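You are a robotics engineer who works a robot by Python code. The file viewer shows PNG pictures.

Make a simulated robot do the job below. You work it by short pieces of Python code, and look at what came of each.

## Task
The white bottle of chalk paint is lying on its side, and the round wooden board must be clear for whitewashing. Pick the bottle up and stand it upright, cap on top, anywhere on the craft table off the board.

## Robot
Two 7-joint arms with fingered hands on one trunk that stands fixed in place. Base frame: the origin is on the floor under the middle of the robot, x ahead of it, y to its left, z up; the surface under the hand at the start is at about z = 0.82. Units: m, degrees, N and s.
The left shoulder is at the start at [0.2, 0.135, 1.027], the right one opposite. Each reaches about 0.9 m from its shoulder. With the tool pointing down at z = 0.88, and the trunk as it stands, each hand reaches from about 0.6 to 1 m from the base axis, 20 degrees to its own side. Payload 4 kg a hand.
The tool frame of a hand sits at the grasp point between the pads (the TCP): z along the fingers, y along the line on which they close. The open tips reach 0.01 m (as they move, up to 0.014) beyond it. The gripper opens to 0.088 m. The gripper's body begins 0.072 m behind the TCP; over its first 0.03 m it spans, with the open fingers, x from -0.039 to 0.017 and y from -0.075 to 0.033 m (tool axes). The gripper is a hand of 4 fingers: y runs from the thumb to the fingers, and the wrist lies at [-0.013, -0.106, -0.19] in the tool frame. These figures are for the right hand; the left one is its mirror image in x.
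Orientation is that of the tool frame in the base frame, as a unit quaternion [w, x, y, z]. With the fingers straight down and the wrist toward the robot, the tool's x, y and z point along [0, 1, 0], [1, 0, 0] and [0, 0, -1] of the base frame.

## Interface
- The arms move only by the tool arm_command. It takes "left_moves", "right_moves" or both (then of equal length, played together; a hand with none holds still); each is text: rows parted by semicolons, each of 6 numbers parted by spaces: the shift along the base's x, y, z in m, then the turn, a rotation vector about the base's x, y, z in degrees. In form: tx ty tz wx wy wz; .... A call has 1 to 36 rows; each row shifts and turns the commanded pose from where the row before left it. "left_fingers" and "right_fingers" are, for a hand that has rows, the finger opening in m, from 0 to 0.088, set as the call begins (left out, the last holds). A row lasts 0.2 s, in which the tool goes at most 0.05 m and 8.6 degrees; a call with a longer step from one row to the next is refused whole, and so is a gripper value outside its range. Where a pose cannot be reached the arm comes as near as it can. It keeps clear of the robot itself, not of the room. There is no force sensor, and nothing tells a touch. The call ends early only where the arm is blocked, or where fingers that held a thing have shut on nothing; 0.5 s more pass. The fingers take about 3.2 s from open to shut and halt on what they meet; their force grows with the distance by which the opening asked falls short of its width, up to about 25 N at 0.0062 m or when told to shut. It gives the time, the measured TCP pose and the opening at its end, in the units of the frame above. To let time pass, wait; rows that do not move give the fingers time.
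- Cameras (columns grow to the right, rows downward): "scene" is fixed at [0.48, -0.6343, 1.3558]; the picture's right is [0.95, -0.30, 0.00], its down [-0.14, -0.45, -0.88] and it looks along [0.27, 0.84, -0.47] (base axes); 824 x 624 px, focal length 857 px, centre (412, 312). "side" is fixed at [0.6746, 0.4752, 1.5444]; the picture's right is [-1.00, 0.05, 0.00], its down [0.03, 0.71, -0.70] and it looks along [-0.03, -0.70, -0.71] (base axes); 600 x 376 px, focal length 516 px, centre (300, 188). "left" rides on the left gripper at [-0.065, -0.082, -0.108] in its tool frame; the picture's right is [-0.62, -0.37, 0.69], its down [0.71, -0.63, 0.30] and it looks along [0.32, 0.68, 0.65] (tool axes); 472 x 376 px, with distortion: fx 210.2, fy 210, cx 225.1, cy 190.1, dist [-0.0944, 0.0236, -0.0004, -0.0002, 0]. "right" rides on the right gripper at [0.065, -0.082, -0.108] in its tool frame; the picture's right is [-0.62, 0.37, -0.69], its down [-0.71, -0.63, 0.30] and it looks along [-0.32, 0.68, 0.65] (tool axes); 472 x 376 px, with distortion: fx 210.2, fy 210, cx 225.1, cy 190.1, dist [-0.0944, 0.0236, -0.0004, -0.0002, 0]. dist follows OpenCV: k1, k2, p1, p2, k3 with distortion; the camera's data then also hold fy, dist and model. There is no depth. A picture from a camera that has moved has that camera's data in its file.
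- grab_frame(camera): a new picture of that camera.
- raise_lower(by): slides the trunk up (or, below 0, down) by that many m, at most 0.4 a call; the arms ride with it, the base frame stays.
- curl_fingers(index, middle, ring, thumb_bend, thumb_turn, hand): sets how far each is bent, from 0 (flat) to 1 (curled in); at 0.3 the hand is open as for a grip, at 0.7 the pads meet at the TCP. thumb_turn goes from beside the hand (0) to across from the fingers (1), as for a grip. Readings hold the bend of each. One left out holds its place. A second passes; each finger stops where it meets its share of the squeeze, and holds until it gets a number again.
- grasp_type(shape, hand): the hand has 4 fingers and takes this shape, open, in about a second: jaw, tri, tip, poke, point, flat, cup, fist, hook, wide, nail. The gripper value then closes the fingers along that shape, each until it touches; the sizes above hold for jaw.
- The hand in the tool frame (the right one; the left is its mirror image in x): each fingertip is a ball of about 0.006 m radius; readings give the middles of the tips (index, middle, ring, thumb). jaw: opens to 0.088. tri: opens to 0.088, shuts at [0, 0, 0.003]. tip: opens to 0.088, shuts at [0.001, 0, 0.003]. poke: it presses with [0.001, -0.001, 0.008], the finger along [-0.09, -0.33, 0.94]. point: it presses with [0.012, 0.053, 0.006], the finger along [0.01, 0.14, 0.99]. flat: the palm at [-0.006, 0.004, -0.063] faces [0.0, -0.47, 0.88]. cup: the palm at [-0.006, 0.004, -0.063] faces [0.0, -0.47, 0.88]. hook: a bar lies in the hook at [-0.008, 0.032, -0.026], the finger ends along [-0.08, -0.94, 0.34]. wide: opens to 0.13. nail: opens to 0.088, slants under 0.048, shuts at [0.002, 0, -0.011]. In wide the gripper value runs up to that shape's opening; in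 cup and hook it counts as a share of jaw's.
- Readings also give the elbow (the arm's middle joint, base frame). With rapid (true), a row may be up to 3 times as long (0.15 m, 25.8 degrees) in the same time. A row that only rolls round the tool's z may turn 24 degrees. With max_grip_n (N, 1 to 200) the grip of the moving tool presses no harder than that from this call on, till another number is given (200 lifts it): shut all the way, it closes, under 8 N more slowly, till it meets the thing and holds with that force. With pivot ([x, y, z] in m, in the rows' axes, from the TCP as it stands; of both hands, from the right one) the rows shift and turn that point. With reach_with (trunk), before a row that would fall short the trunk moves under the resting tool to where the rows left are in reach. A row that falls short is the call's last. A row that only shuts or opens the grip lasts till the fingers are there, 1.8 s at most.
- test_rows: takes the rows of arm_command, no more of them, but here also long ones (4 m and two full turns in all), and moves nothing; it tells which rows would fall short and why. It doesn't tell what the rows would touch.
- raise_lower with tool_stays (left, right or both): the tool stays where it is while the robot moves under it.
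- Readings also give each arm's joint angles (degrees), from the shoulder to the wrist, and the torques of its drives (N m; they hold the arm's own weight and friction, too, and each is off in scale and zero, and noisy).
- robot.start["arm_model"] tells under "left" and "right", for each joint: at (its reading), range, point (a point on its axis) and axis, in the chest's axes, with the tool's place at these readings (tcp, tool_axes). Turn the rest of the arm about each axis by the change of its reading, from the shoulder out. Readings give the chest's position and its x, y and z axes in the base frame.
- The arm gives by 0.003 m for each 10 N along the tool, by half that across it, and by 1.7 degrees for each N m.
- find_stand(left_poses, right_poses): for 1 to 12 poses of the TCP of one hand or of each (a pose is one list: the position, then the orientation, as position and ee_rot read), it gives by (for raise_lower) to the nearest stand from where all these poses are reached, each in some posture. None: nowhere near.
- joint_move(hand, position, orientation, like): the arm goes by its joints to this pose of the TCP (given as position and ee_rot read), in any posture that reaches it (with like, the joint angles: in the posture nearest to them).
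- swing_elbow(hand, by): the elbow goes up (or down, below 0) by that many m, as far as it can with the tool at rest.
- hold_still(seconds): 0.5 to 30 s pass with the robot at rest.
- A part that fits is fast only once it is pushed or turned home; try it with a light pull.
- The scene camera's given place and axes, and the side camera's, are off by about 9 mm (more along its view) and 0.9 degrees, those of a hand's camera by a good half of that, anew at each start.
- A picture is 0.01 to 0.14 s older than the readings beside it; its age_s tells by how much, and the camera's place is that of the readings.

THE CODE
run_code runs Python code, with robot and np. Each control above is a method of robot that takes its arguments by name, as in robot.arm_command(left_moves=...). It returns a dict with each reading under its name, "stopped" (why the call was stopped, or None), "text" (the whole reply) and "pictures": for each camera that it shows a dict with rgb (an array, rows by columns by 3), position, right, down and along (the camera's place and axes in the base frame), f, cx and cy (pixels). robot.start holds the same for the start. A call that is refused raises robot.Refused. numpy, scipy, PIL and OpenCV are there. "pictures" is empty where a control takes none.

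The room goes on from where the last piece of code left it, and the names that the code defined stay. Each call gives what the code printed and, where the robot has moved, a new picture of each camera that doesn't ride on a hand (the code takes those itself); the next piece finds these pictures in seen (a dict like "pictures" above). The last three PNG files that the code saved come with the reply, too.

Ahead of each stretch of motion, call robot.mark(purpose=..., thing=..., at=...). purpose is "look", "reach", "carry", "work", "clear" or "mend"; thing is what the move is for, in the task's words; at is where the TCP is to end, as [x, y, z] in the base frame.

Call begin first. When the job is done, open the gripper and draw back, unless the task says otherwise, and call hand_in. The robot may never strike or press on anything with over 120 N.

Request:
begin()

```text
The code runs in /workdir/runs/start0.
time_s: 0.0
left_position: [0.4913, 0.1613, 1.1002]
left_ee_rot: [0.0, 0.707, 0.707, 0.0]
left_opening: 0.0877
left_shape: jaw
left_bend: [0.3, 0.3, 0.3, 0.3, 0.97]
left_fingertips: [[-0.0047, 0.0491, 0.0016], [0.0094, 0.0499, 0.0033], [0.0239, 0.0501, 0.0005], [-0.0001, -0.0492, 0.0013]]
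left_joint angles: [-0.9, -26.0, -8.4, 136.1, 1.9, 33.0, -9.1]
left_joint torques: [0.19, -0.29, 0.05, -6.17, 0.07, -0.32, 0.04]
left_elbow: [0.0777, 0.1419, 1.3669]
right_position: [0.4932, -0.2116, 1.0168]
right_ee_rot: [0.0, 0.707, 0.707, 0.0]
right_opening: 0.0875
right_shape: jaw
right_bend: [0.3, 0.3, 0.3, 0.3, 0.97]
right_fingertips: [[0.0049, 0.0494, 0.0023], [-0.0095, 0.0494, 0.0028], [-0.0239, 0.0496, 0.0003], [-0.0003, -0.0499, 0.001]]
right_joint angles: [-23.2, -21.5, -38.6, 145.6, -9.7, 15.9, -9.2]
right_joint torques: [-0.25, 0.02, 1.51, -4.79, 0.02, -0.39, 0.01]
right_elbow: [0.114, -0.1998, 1.3731]
trunk travel left (down, up): [-0.482, 0.288]
chest position: [0.2014, -0.0011, 1.0276]
chest axes: [[1.0, 0.0, -0.0008], [0.0, 1.0, 0.0001], [0.0008, -0.0001, 1.0]]
at 0 s; pictures: scene, side
```

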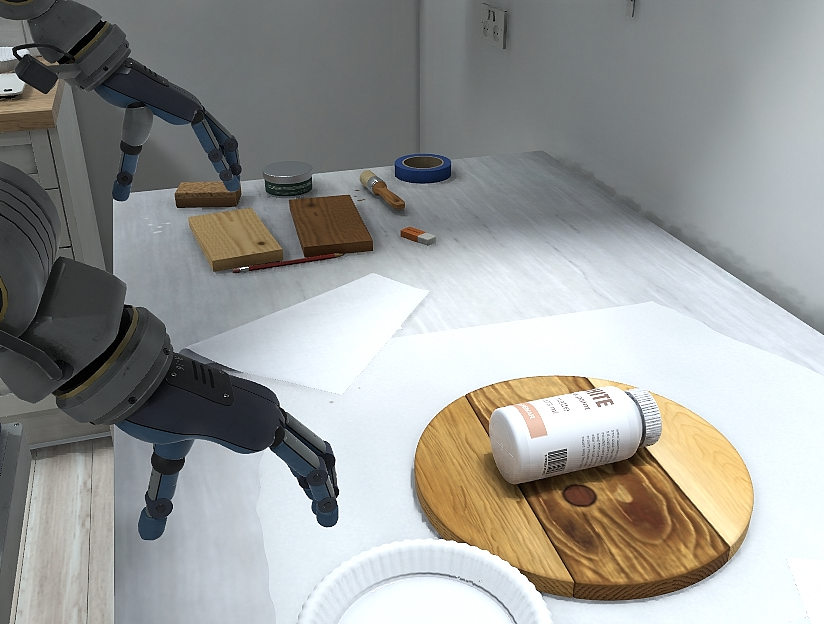

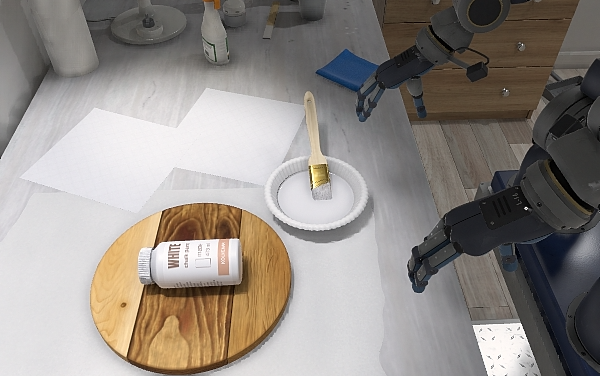

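```python
from PIL import Image
import json
S=robot.start
print(S.keys())
for k,p in S['pictures'].items():
    print(k,{a:b for a,b in p.items() if a!='rgb'})
print(S['arm_model'])
def save(p,name,scale=1,box=None):
    im=Image.fromarray(p['rgb'])
    if box: im=im.crop(box)
    im=im.resize((int(im.width*scale),int(im.height*scale)),Image.LANCZOS); im.save(name)
save(S['pictures']['scene'],'a.png',4,(460,350,700,530))
save(S['pictures']['side'],'b.png',6,(110,210,270,320))
```

```text
dict_keys(['stopped', 'text', 'time_s', 'left_position', 'left_ee_rot', 'left_opening', 'left_shape', 'left_bend', 'left_fingertips', 'left_joint angles', 'left_joint torques', 'left_elbow', 'right_position', 'right_ee_rot', 'right_opening', 'right_shape', 'right_bend', 'right_fingertips', 'right_joint angles', 'right_joint torques', 'right_elbow', 'trunk travel left (down, up)', 'chest position', 'chest axes', 'pictures', 'arm_model'])
scene {'position': array([ 0.48  , -0.6343,  1.3558]), 'right': array([ 0.9525, -0.3045,  0.    ]), 'down': array([-0.1423, -0.4451, -0.8841]), 'along': array([ 0.2692,  0.8421, -0.4673]), 'f': 857.2, 'cx': 412.0, 'cy': 312.0, 'age_s': 0.043}
right {'position': array([ 0.4133, -0.1451,  1.1256]), 'right': array([ 0.37  , -0.6191,  0.6927]), 'down': array([-0.6297, -0.7153, -0.303 ]), 'along': array([ 0.6831, -0.324 , -0.6545]), 'f': 210.2, 'cx': 225.1, 'cy': 190.1, 'fy': 210.0, 'dist': array([-0.0944,  0.0236, -0.0004, -0.0002,  0.    ]), 'model': 'radial', 'age_s': 0.033}
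left {'position': array([0.4107, 0.0957, 1.2093]), 'right': array([-0.3667, -0.6194, -0.6942]), 'down': array([-0.63  ,  0.7143, -0.3046]), 'along': array([ 0.6845,  0.3257, -0.6522]), 'f': 210.2, 'cx': 225.1, 'cy': 190.1, 'fy': 210.0, 'dist': array([-0.0944,  0.0236, -0.0004, -0.0002,  0.    ]), 'model': 'radial', 'age_s': 0.02}
side {'position': array([0.6746, 0.4752, 1.5444]), 'right': array([-0.9989,  0.0459,  0.    ]), 'down': array([ 0.0326,  0.7103, -0.7032]), 'along': array([-0.0323, -0.7024, -0.711 ]), 'f': 516.5, 'cx': 300.0, 'cy': 188.0, 'age_s': 0.033}
{'left': {'at': [-0.93, -26.04, -8.4, 136.09, 1.91, 33.0, -9.1], 'range': [[-124.0, 124.0], [-84.0, 118.0], [-147.0, 147.0], [2.0, 147.0], [-164.0, 164.0], [-115.0, 115.0], [-172.0, 172.0]], 'point': [[-0.0007, 0.1351, -0.1496], [-0.0009, 0.1351, 0.0004], [-0.0484, 0.1358, 0.0975], [-0.1264, 0.1425, 0.3402], [-0.0183, 0.155, 0.3396], [0.1848, 0.1738, 0.2645], [0.227, 0.1738, 0.2087]], 'axis': [[-0.0008, 0.0001, 1.0], [0.0162, 0.9999, -0.0001], [0.4397, -0.0072, -0.8981], [-0.1151, 0.9913, -0.0643], [-0.9345, -0.0862, 0.3453], [-0.1263, 0.9874, -0.0955], [-0.6025, 0.0001, 0.7981]], 'slides': [False, False, False, False, False, False, False], 'tcp': [0.2909, 0.1611, 0.0748], 'tool_axes': [[0.0, 1.0, -0.0002], [1.0, 0.0, 0.0009], [0.0009, -0.0002, -1.0]]}, 'right': {'at': [-23.16, -21.47, -38.6, 145.57, -9.71, 15.86, -9.23], 'range': [[-124.0, 124.0], [-84.0, 118.0], [-147.0, 147.0], [2.0, 147.0], [-164.0, 164.0], [-115.0, 115.0], [-172.0, 172.0]], 'point': [[-0.0007, -0.1349, -0.1495], [-0.0009, -0.1349, 0.0005], [-0.0373, -0.1505, 0.101], [-0.0886, -0.1974, 0.3464], [0.0135, -0.2137, 0.3127], [0.1863, -0.2232, 0.1811], [0.2284, -0.2232, 0.1253]], 'axis': [[0.0008, -0.0001, -1.0], [-0.3933, 0.9194, -0.0004], [-0.3373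, -0.1439, 0.9303], [0.2262, 0.9469, 0.2285], [0.7948, -0.0439, -0.6053], [0.128, 0.9871, 0.0966], [0.6025, -0.0001, -0.7981]], 'slides': [False, False, False, False, False, False, False], 'tcp': [0.2923, -0.2106, -0.0086], 'tool_axes': [[0.0, 1.0, -0.0001], [1.0, 0.0, 0.0008], [0.0008, -0.0001, -1.0]]}}
at 0 s; pictures: a.png, b.png
```

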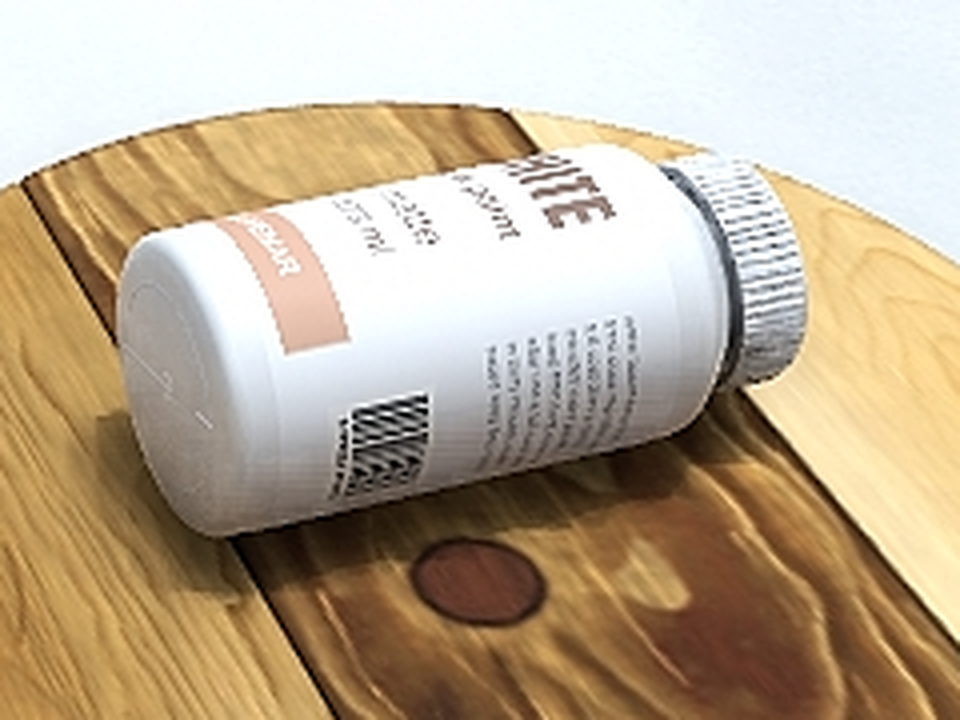

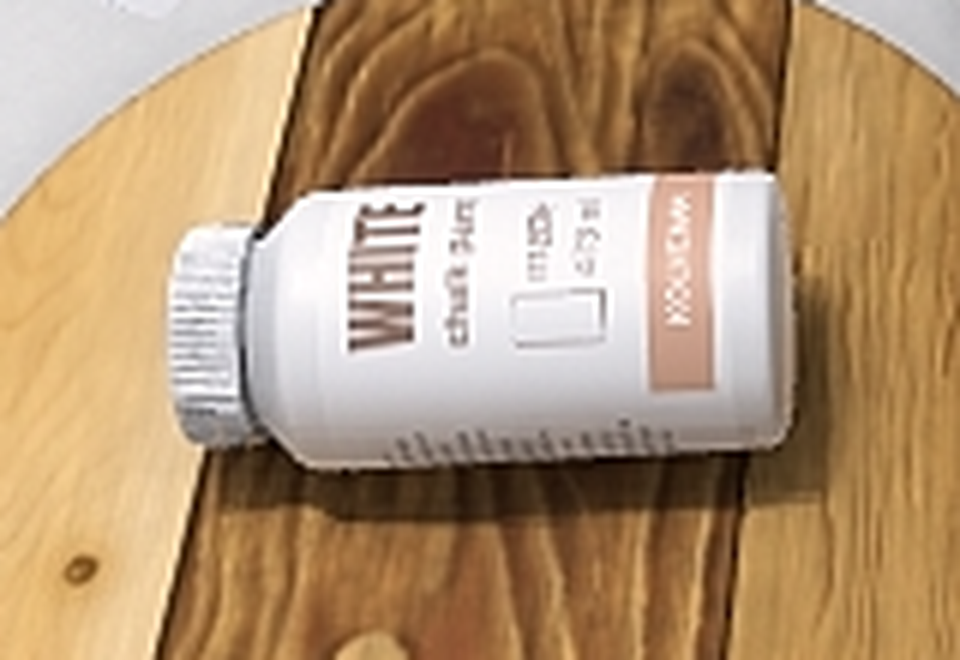

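```python
import cv2
def ray(p,u,v):
    if 'dist' in p:
        K=np.array([[p['f'],0,p['cx']],[0,p['fy'],p['cy']],[0,0,1]])
        x,y=cv2.undistortPoints(np.array([[[u,v]]],float),K,np.array(p['dist']))[0,0]
    else:
        x=(u-p['cx'])/p['f'];y=(v-p['cy'])/p['f']
    d=np.array(p['along'])+x*np.array(p['right'])+y*np.array(p['down'])
    return np.array(p['position']),d/np.linalg.norm(d)
def onz(p,u,v,z):
    o,d=ray(p,u,v);return o+d*(z-o[2])/d[2]
def tri(*obs):
    A=np.zeros((3,3));b=np.zeros(3);rs=[]
    for p,u,v in obs:
        o,d=ray(p,u,v);M=np.eye(3)-np.outer(d,d);A+=M;b+=M@o;rs.append((o,M))
    x=np.linalg.solve(A,b);return x,[np.linalg.norm(M@(x-o)) for o,M in rs]
def proj(p,X):
    X=np.atleast_2d(X)-np.array(p['position'])
    c=X@np.array([p['right'],p['down'],p['along']]).T
    if 'dist' in p:
        K=np.array([[p['f'],0,p['cx']],[0,p['fy'],p['cy']],[0,0,1]])
        return cv2.projectPoints(c.reshape(-1,1,3),np.zeros(3),np.zeros(3),K,np.array(p['dist']))[0].reshape(-1,2)
    return np.c_[p['cx']+p['f']*c[:,0]/c[:,2],p['cy']+p['f']*c[:,1]/c[:,2]]
np.set_printoptions(precision=4,suppress=True)
P=S['pictures'];sc=P['scene'];sd=P['side']
print('bottom',tri((sc,460+170/4,350+385/4),(sd,110+790/6,210+310/6)))
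print('cap',tri((sc,460+765/4,350+265/4),(sd,110+185/6,210+335/6)))
print('knot',tri((sc,579,495.5),(sd,110+495/6,210+170/6)))
print('plank near1',tri((sc,573,583),(sd,241,209)))
print('plank near2',tri((sc,730,547),(sd,162,210)))
print('plank far1',tri((sc,466,395),(sd,226,362)))
print('plank far2',tri((sc,585,377),(sd,128,360)))
save(P['right'],'a.png',2);save(P['left'],'b.png',2);save(sd,'c.png',2)
```

```text
bottom (array([ 0.7532, -0.0355,  0.8652]), [np.float64(0.007548050242175565), np.float64(0.007548050242175547)])
cap (array([ 0.9144, -0.0357,  0.8646]), [np.float64(0.0063367985682514505), np.float64(0.006336798568251357)])
knot (array([ 0.8238, -0.0963,  0.8441]), [np.float64(0.011474161784442011), np.float64(0.011474161784442029)])
plank near1 (array([ 0.7588, -0.1817,  0.8309]), [np.float64(0.004159144471021326), np.float64(0.004159144471021052)])
plank near2 (array([ 0.906 , -0.1864,  0.8313]), [np.float64(0.0042730684044317065), np.float64(0.004273068404431596)])
plank far1 (array([0.775 , 0.1154, 0.8237]), [np.float64(0.007959982588724292), np.float64(0.007959982588724357)])
plank far2 (array([0.919 , 0.1056, 0.8247]), [np.float64(0.0072866312856515805), np.float64(0.007286631285651504)])
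at 0 s; pictures: a.png, b.png, c.png
```

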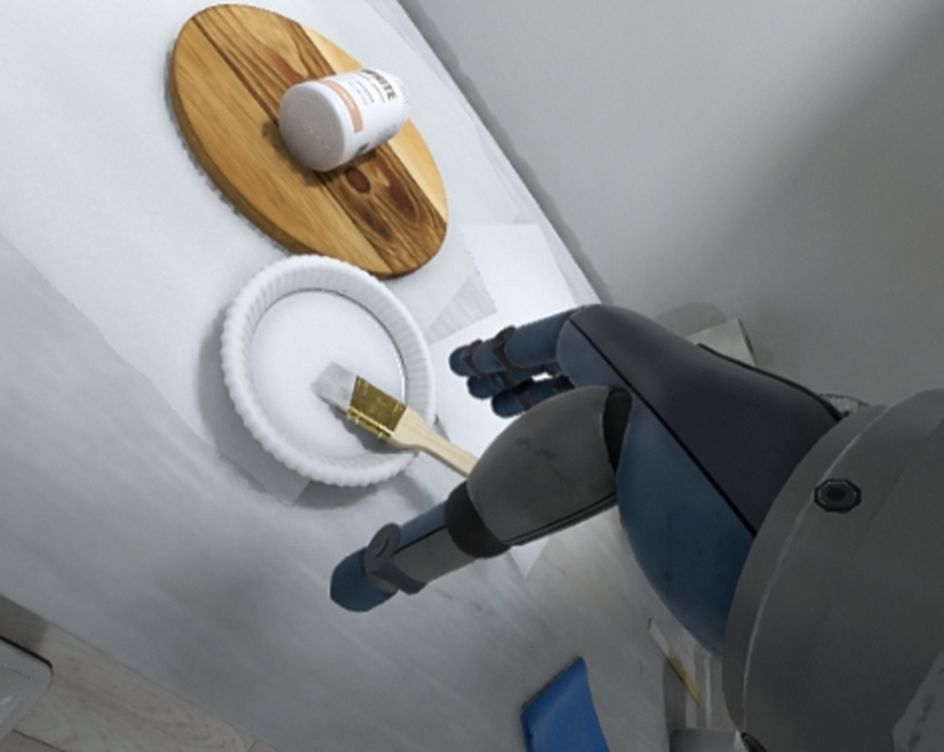

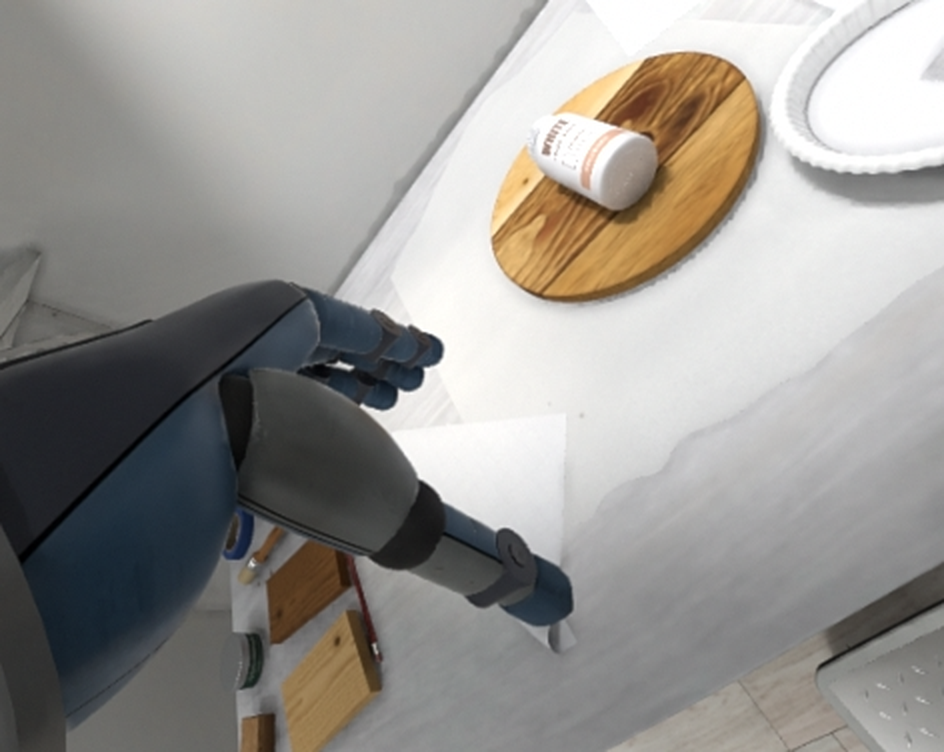

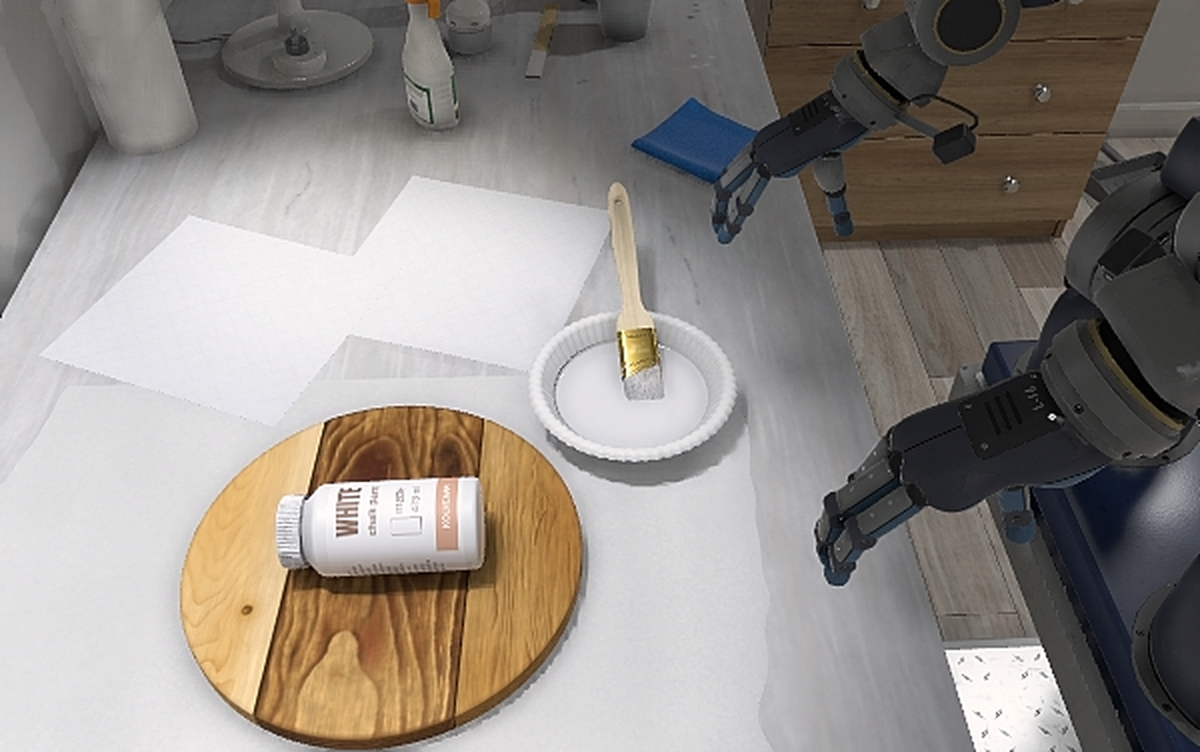

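```python
save(P['right'],'a.png',6,(70,0,240,150));save(P['left'],'b.png',6,(230,10,400,160));save(sc,'c.png',3,(400,360,770,620))
```

```text
at 0 s; pictures: a.png, b.png, c.png
```

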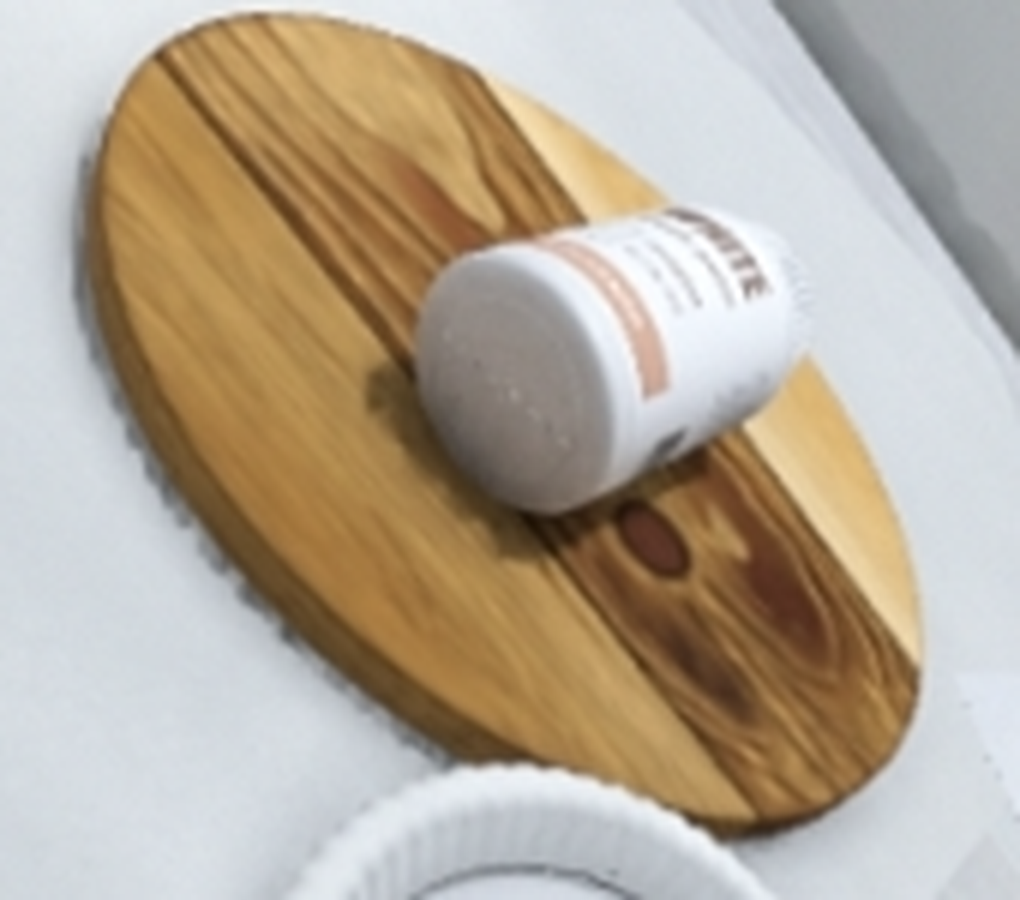

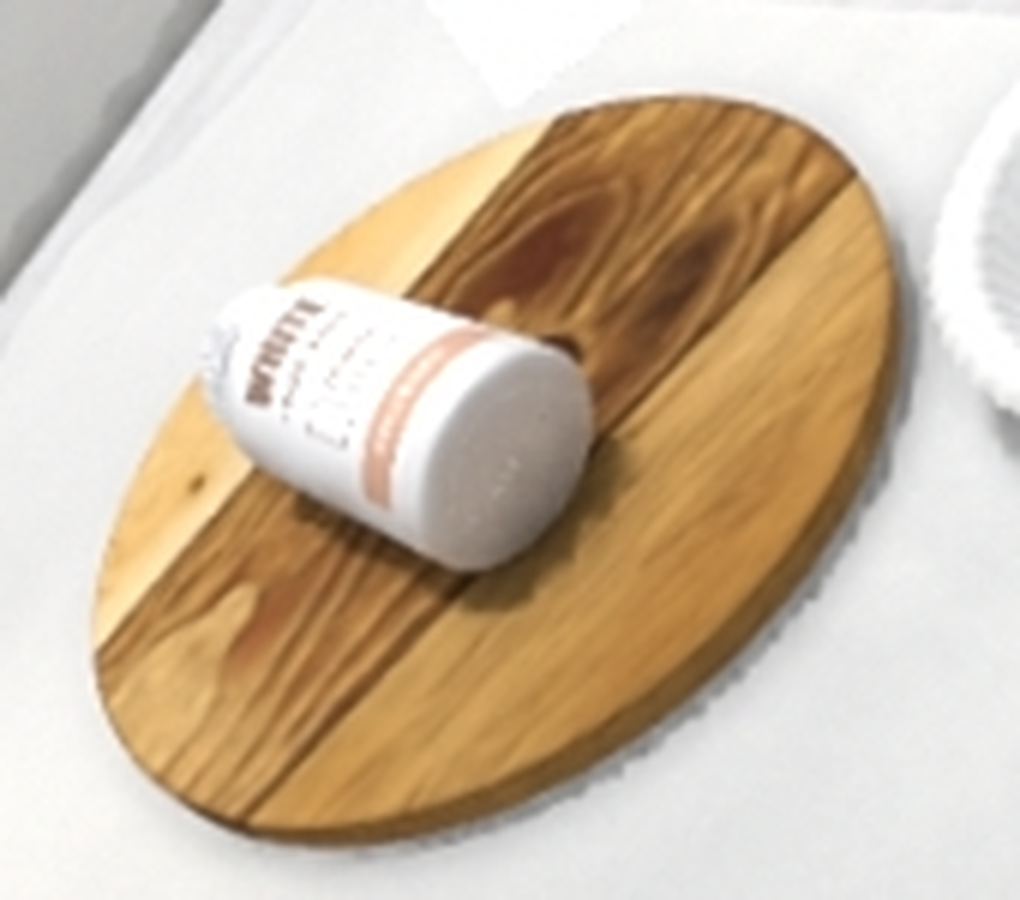

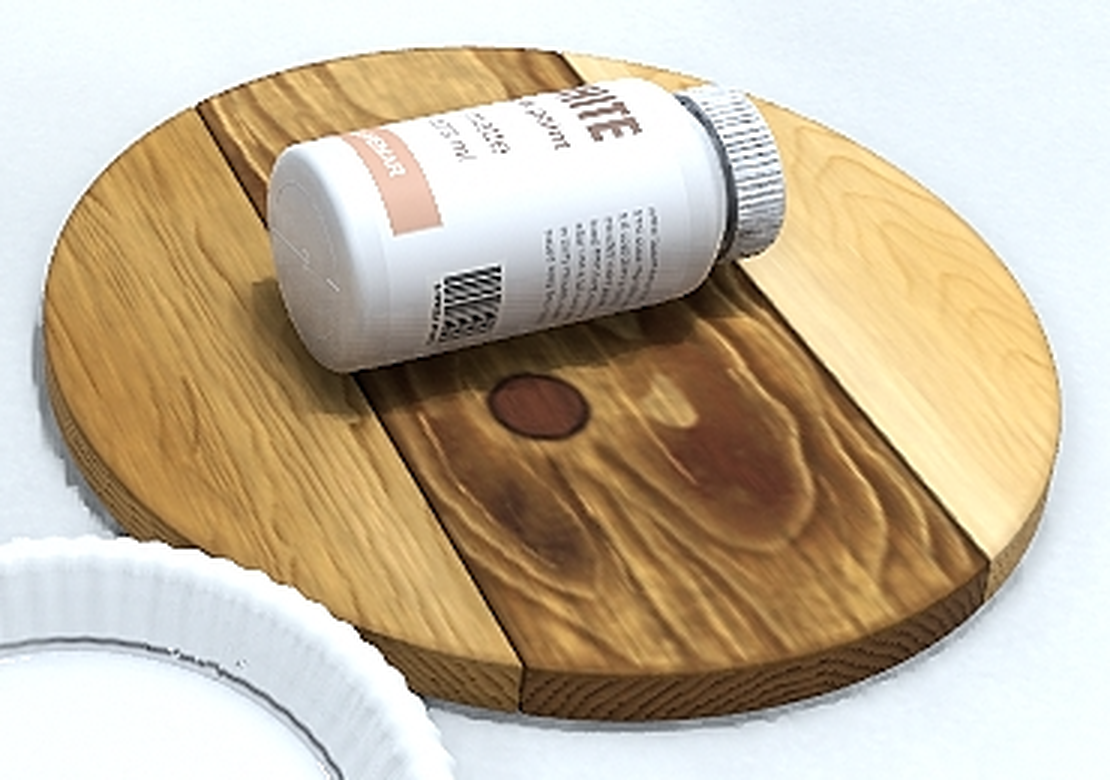

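```python
from scipy.spatial.transform import Rotation as R
from PIL import ImageDraw
def rot(q): return R.from_quat([q[1],q[2],q[3],q[0]])
def quat(r):
    q=r.as_quat(); return [q[3],q[0],q[1],q[2]]
def tips(s,h): return np.array(s[h+'_position'])+rot(s[h+'_ee_rot']).apply(s[h+'_fingertips'])
def overlay(p,name,pts,scale=1,box=None,r=2):
    im=Image.fromarray(p['rgb'])
    if box is None: box=(0,0,im.width,im.height)
    im=im.crop(box);im=im.resize((int(im.width*scale),int(im.height*scale)),Image.LANCZOS)
    d=ImageDraw.Draw(im)
    for u,v in proj(p,pts):
        u=(u-box[0])*scale;v=(v-box[1])*scale
        d.ellipse([u-r,v-r,u+r,v+r],fill='red')
    im.save(name)
T=np.r_[tips(S,'left'),tips(S,'right')]
save(sd,'a.png',5,(80,190,310,376))
overlay(sd,'b.png',T,4,(330,60,540,310))
overlay(sc,'c.png',T,3,(90,140,370,560))
```

```text
at 0 s; pictures: a.png, b.png, c.png
```

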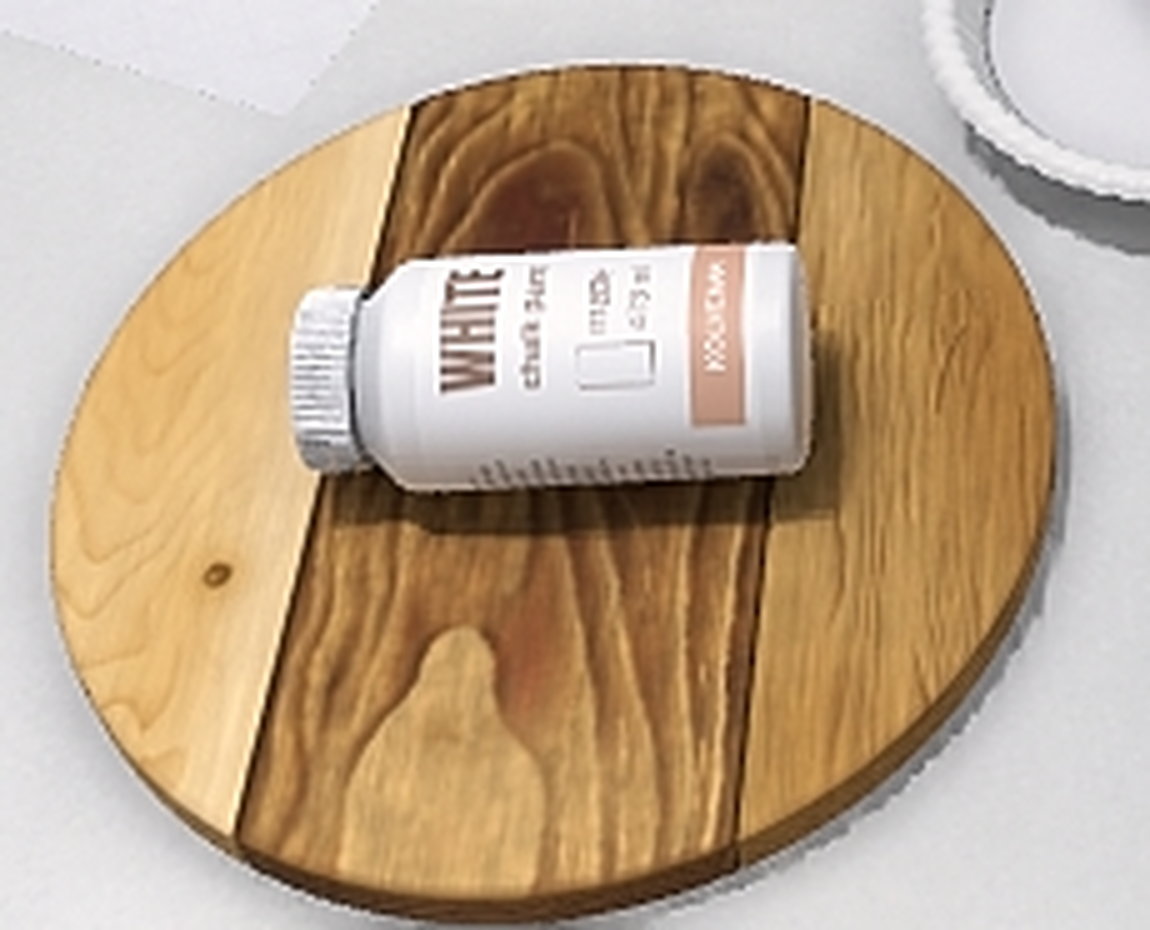

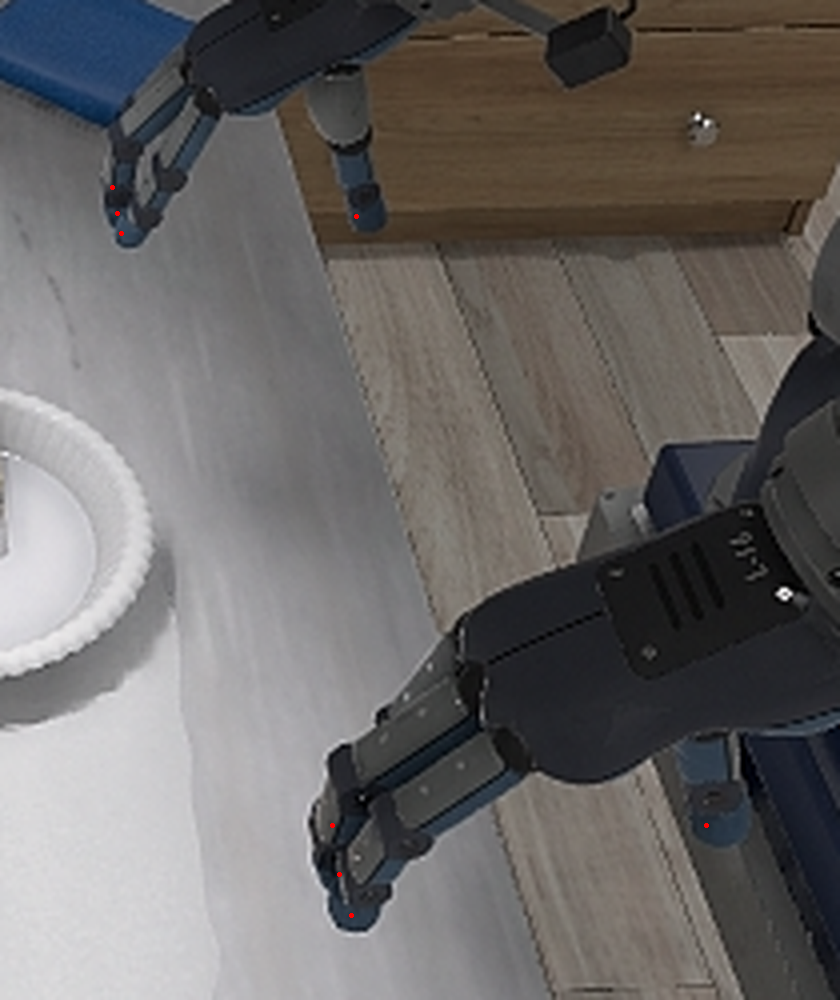

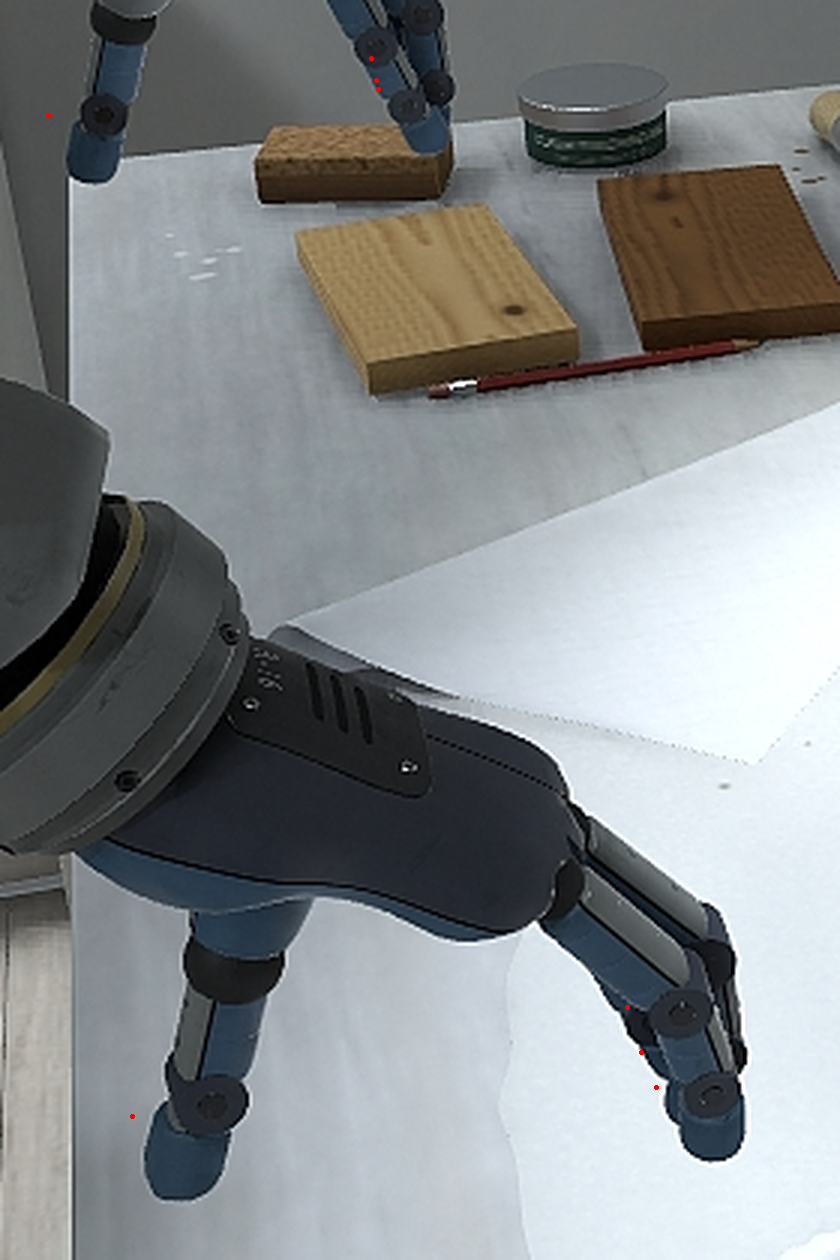

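```python
from scipy.optimize import least_squares
def Z(box,s): return lambda u,v:(box[0]+u/s,box[1]+v/s)
zr=Z((70,0),6);zl=Z((230,10),6);zs=Z((400,360),3);zd=Z((80,190),5);zdt=Z((330,60),4);zst=Z((90,140),3)
feat={
'n1':{'scene':zs(522,664),'side':zd(811,99),'right':zr(765,822),'left':zl(857,176)},
'n2':{'scene':zs(989,561),'side':zd(412,106),'right':zr(918,668),'left':zl(556,120)},
'f1':{'scene':zs(196,107),'side':zd(738,843),'right':zr(158,55),'left':zl(242,822)},
'f2':{'scene':zs(559,52),'side':zd(236,836),'right':zr(478,70),'left':zl(97,655)},
'knot':{'scene':zs(539,406),'right':zr(653,540)},
'knot2':{'side':zd(217,575),'left':zl(196,484)},
'lab1':{'scene':zs(394,235),'right':zr(646,400)},
'lab2':{'scene':zs(443,226),'right':zr(669,390)},
'lab3':{'side':zd(744,424),'left':zl(390,511)},
'lab4':{'side':zd(692,426),'left':zl(365,499)},
'bot':{'scene':zs(308,262),'right':zr(510,388),'left':zl(508,462)},
'paper':{'side':zd(283,115),'left':zl(508,110)},
'paper2':{'scene':zst(755,765),'left':(566/2,414/2)},
}
TL=tips(S,'left');TR=tips(S,'right')
known=[('scene',TL[3],zst(93,163)),('scene',TL[0],zst(427,135)),('scene',TR[3],zst(184,1168)),('scene',TR[2],zst(712,1132)),
('side',TL[3],zdt(720,825)),('side',TL[2],zdt(355,910)),('side',TR[3],zdt(368,216)),('side',TR[0],zdt(129,234))]
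cams=['scene','side','left','right']
def corr(p,c):
    q=dict(p);r=R.from_rotvec(c[3:])
    q['position']=np.array(p['position'])+c[:3]
    for k in('right','down','along'):q[k]=r.apply(p[k])
    return q
names=list(feat)
X0=np.array([tri(*[(P[c],*uv) for c,uv in feat[n].items()])[0] for n in names])
def res(x):
    C={c:corr(P[c],x[6*i:6*i+6]) for i,c in enumerate(cams)}
    X=x[24:].reshape(-1,3);r=[]
    for i,c in enumerate(cams):
        k=1 if i<2 else .55
        r+=list(x[6*i:6*i+3]/(.007*k))+list(x[6*i+3:6*i+6]/(np.radians(.7)*k))
    for n,Xn in zip(names,X):
        for c,uv in feat[n].items(): r+=list((proj(C[c],Xn)[0]-uv)/.7)
    for c,Xn,uv in known: r+=list((proj(C[c],Xn)[0]-uv)/2)
    zb=X[:6,2];r+=list((zb-zb.mean())/.0005)
    r.append((X[-1,2]-X[-2,2])/.001)
    return np.array(r)
sol=least_squares(res,np.r_[np.zeros(24),X0.ravel()],x_scale=.01)
print(sol.cost,len(sol.fun)-len(sol.x));CC={c:sol.x[6*i:6*i+6] for i,c in enumerate(cams)}
for c in cams:print(c,CC[c][:3],np.degrees(CC[c][3:]))
cov=np.linalg.inv(sol.jac.T@sol.jac);sg=np.sqrt(np.diag(cov))[24:].reshape(-1,3)
for n,Xn,s in zip(names,sol.x[24:].reshape(-1,3),sg):print(n,Xn,s)
C={c:corr(P[c],CC[c]) for c in cams}
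```

```text
14.20081054483961 54
scene [-0.0034  0.0026  0.0052] [0.6314 0.2944 0.4946]
side [ 0.0014 -0.0001  0.0004] [ 0.021  -0.1872 -0.0025]
left [ 0.0005  0.0027 -0.0053] [0.0209 0.3438 0.1992]
right [-0.0039 -0.0016  0.0034] [ 0.0629 -0.1949  0.1456]
n1 [ 0.7546 -0.17    0.8399] [0.002  0.0018 0.0021]
n2 [ 0.9012 -0.173   0.8395] [0.0028 0.0021 0.0022]
f1 [0.7675 0.1204 0.8398] [0.0021 0.0021 0.0021]
f2 [0.9126 0.1118 0.84  ] [0.0028 0.0024 0.0023]
knot [ 0.8094 -0.0727  0.8398] [0.0023 0.0021 0.0022]
knot2 [0.9352 0.0236 0.8399] [0.0031 0.0025 0.0022]
lab1 [ 0.7658 -0.0525  0.9006] [0.0021 0.0023 0.0023]
lab2 [ 0.7826 -0.0513  0.8992] [0.0022 0.0023 0.0023]
lab3 [0.766  0.0085 0.8885] [0.0023 0.0022 0.0028]
lab4 [0.7819 0.0081 0.8875] [0.0024 0.0023 0.0028]
bot [ 0.7498 -0.026   0.8762] [0.0019 0.002  0.002 ]
paper [ 0.9556 -0.1872  0.8218] [0.0036 0.0031 0.0028]
paper2 [0.6422 0.192  0.8216] [0.002  0.003  0.0027]
at 0 s; pictures: none, as the robot has not moved
```

```python
def bottle_pts(b,ax,prof=((0.0,.031),(.006,.0365),(.06,.0365),(.122,.0365),(.139,.029),(.157,.029))):
    ax=np.array(ax,float);ax/=np.linalg.norm(ax)
    u=np.cross(ax,[0.3,1,0.1]);u/=np.linalg.norm(u);v=np.cross(ax,u)
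    t=np.linspace(0,2*np.pi,48,endpoint=False)
    return np.concatenate([np.array(b)+s*ax+r*(np.outer(np.cos(t),u)+np.outer(np.sin(t),v)) for s,r in prof])
for uv in [(780,357),(430,375),(325,379)]: print(onz(C['side'],*zd(*uv),.8762))
b0=np.array([.7498,-.026,.8762]);ax0=np.array([1,-.005,0])
bp=bottle_pts(b0,ax0)
overlay(C['scene'],'a.png',bp,4,(460,350,700,530),1.5)
overlay(C['side'],'b.png',bp,6,(110,210,270,320),1.5)
for uv in [(1057,420),(50,550),(620,63),(470,895)]: print('board',onz(C['side'],*zd(*uv),.84))
for uv in [(265,192),(368,192),(316,156),(318,228)]: print('dish',onz(C['side'],*uv,.855))
for uv in [(410,120),(478,375),(0,160)]: print('edge',onz(C['side'],*uv,.821))
for uv in [(114,450),(114,200),(342,395),(430,291),(374,273),(186,350),(652,302),(824,345),(235,271),(343,255),(420,240),(262,480)]: print('sc',uv,onz(C['scene'],*uv,.821))
```

```text
[ 0.7574 -0.0253  0.8762]
[ 0.8682 -0.0236  0.8762]
[ 0.9013 -0.0237  0.8762]
board [ 0.6696 -0.0223  0.84  ]
board [0.9896 0.0119 0.84  ]
board [ 0.8271 -0.1911  0.84  ]
board [0.8424 0.1331 0.84  ]
dish [ 0.7125 -0.1985  0.855 ]
dish [ 0.5209 -0.1891  0.855 ]
dish [ 0.6108 -0.2941  0.855 ]
dish [ 0.62   -0.1063  0.855 ]
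edge [ 0.387  -0.4431  0.821 ]
edge [0.4053 0.1539 0.821 ]
edge [ 1.2671 -0.3522  0.821 ]
sc (114, 450) [0.3905 0.1629 0.821 ]
sc (114, 200) [0.3912 0.9696 0.821 ]
sc (342, 395) [0.6428 0.1926 0.821 ]
sc (430, 291) [0.8258 0.4217 0.821 ]
sc (374, 273) [0.7652 0.5068 0.821 ]
sc (186, 350) [0.4781 0.356  0.821 ]
sc (652, 302) [1.1091 0.2916 0.821 ]
sc (824, 345) [1.2506 0.1176 0.821 ]
sc (235, 271) [0.5665 0.5799 0.821 ]
sc (343, 255) [0.7362 0.5876 0.821 ]
sc (420, 240) [0.8701 0.6079 0.821 ]
sc (262, 480) [0.5316 0.0653 0.821 ]
at 0 s; pictures: a.png, b.png
```

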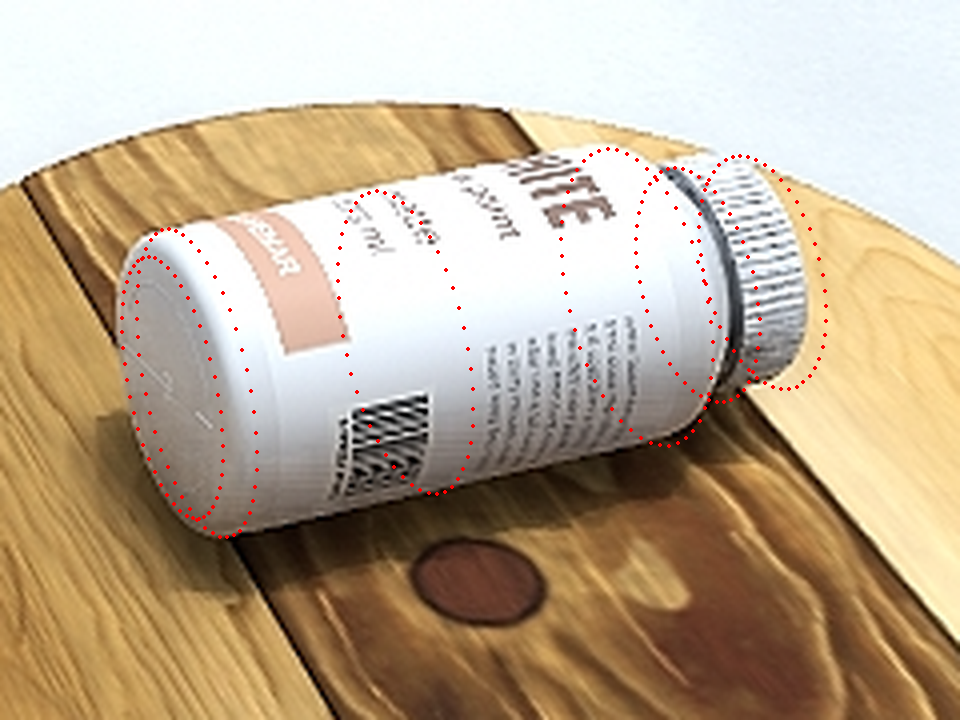

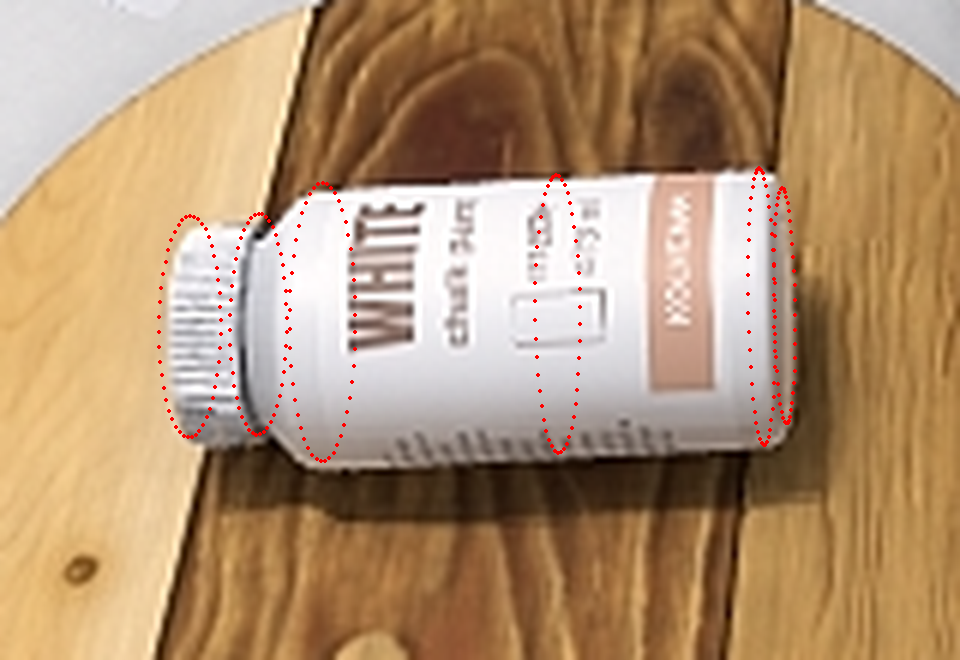

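```python
b0=np.array([.7495,-.0255,.8762]);ax0=np.array([1,.012,0]);ax0/=np.linalg.norm(ax0)
def ortho(p,z=.821):
    xs=np.arange(1.3,.3,-.002);ys=np.arange(.7,-.7,-.002)
    X,Y=np.meshgrid(xs,ys,indexing='ij');uv=proj(p,np.c_[X.ravel(),Y.ravel(),np.full(X.size,z)]).astype(np.float32)
    return cv2.remap(p['rgb'],uv[:,0].reshape(X.shape),uv[:,1].reshape(X.shape),cv2.INTER_LINEAR)
o1=ortho(C['scene']);o2=ortho(C['side']);o=o1.copy();o[:,330:]=o2[:,330:]
im=Image.fromarray(o).resize((1400,1000));d=ImageDraw.Draw(im)
for x in np.arange(.4,1.3,.1): d.line([0,(1.3-x)*1000,1400,(1.3-x)*1000],fill=(255,0,0));d.text((2,(1.3-x)*1000),'%.1f'%x,fill='red')
for y in np.arange(-.6,.7,.1): d.line([(.7-y)*1000,0,(.7-y)*1000,1000],fill=(255,0,0));d.text(((.7-y)*1000+2,2),'%.1f'%y,fill='red')
im.save('a.png')
AM=S['arm_model'];CH=np.array(S['chest position'])
def fk(h,q,ch=CH):
    m=AM[h];Rm=np.eye(3);t=np.zeros(3);pts=[];axs=[]
    for i in range(7):
        p=np.array(m['point'][i]);a=np.array(m['axis'][i]);a=a/np.linalg.norm(a)
        pts.append(Rm@p+t+ch);axs.append(Rm@a)
        Ri=R.from_rotvec(a*np.radians(q[i]-m['at'][i])).as_matrix()
        t=Rm@(p-Ri@p)+t;Rm=Rm@Ri
    return Rm@np.array(m['tcp'])+t+ch,R.from_matrix(Rm@np.array(m['tool_axes']).T),np.array(pts),np.array(axs)
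for e in (2,10,20,30,40,50):
    q=list(AM['left']['at']);q[3]=e;_,_,pts,_=fk('left',q);print(e,np.linalg.norm(pts[5]-pts[1]))
pp=[]
for h in('left','right'):
    p,r,pts,axs=fk(h,AM[h]['at']);print(p,pts[5],pts[6])
    pp.append(bottle_pts(pts[6],axs[6],((0,.04),)));pp.append(bottle_pts(pts[5],axs[5],((0.04,.04),(-.04,.04),(0,0))))
pp=np.concatenate(pp)
overlay(C['scene'],'b.png',pp,2,(0,0,400,560),1.5);overlay(C['side'],'c.png',pp,3,(330,0,600,320),1.5)
```

```text
2 0.681265224580613
10 0.6839523212521368
20 0.6826418327052155
30 0.6761544379284887
40 0.6645400477229337
50 0.6478880710490731
[0.4923 0.16   1.1024] [0.3862 0.1727 1.2921] [0.4284 0.1727 1.2363]
[ 0.4937 -0.2117  1.019 ] [ 0.3877 -0.2243  1.2087] [ 0.4298 -0.2243  1.1529]
at 0 s; pictures: a.png, b.png, c.png
```

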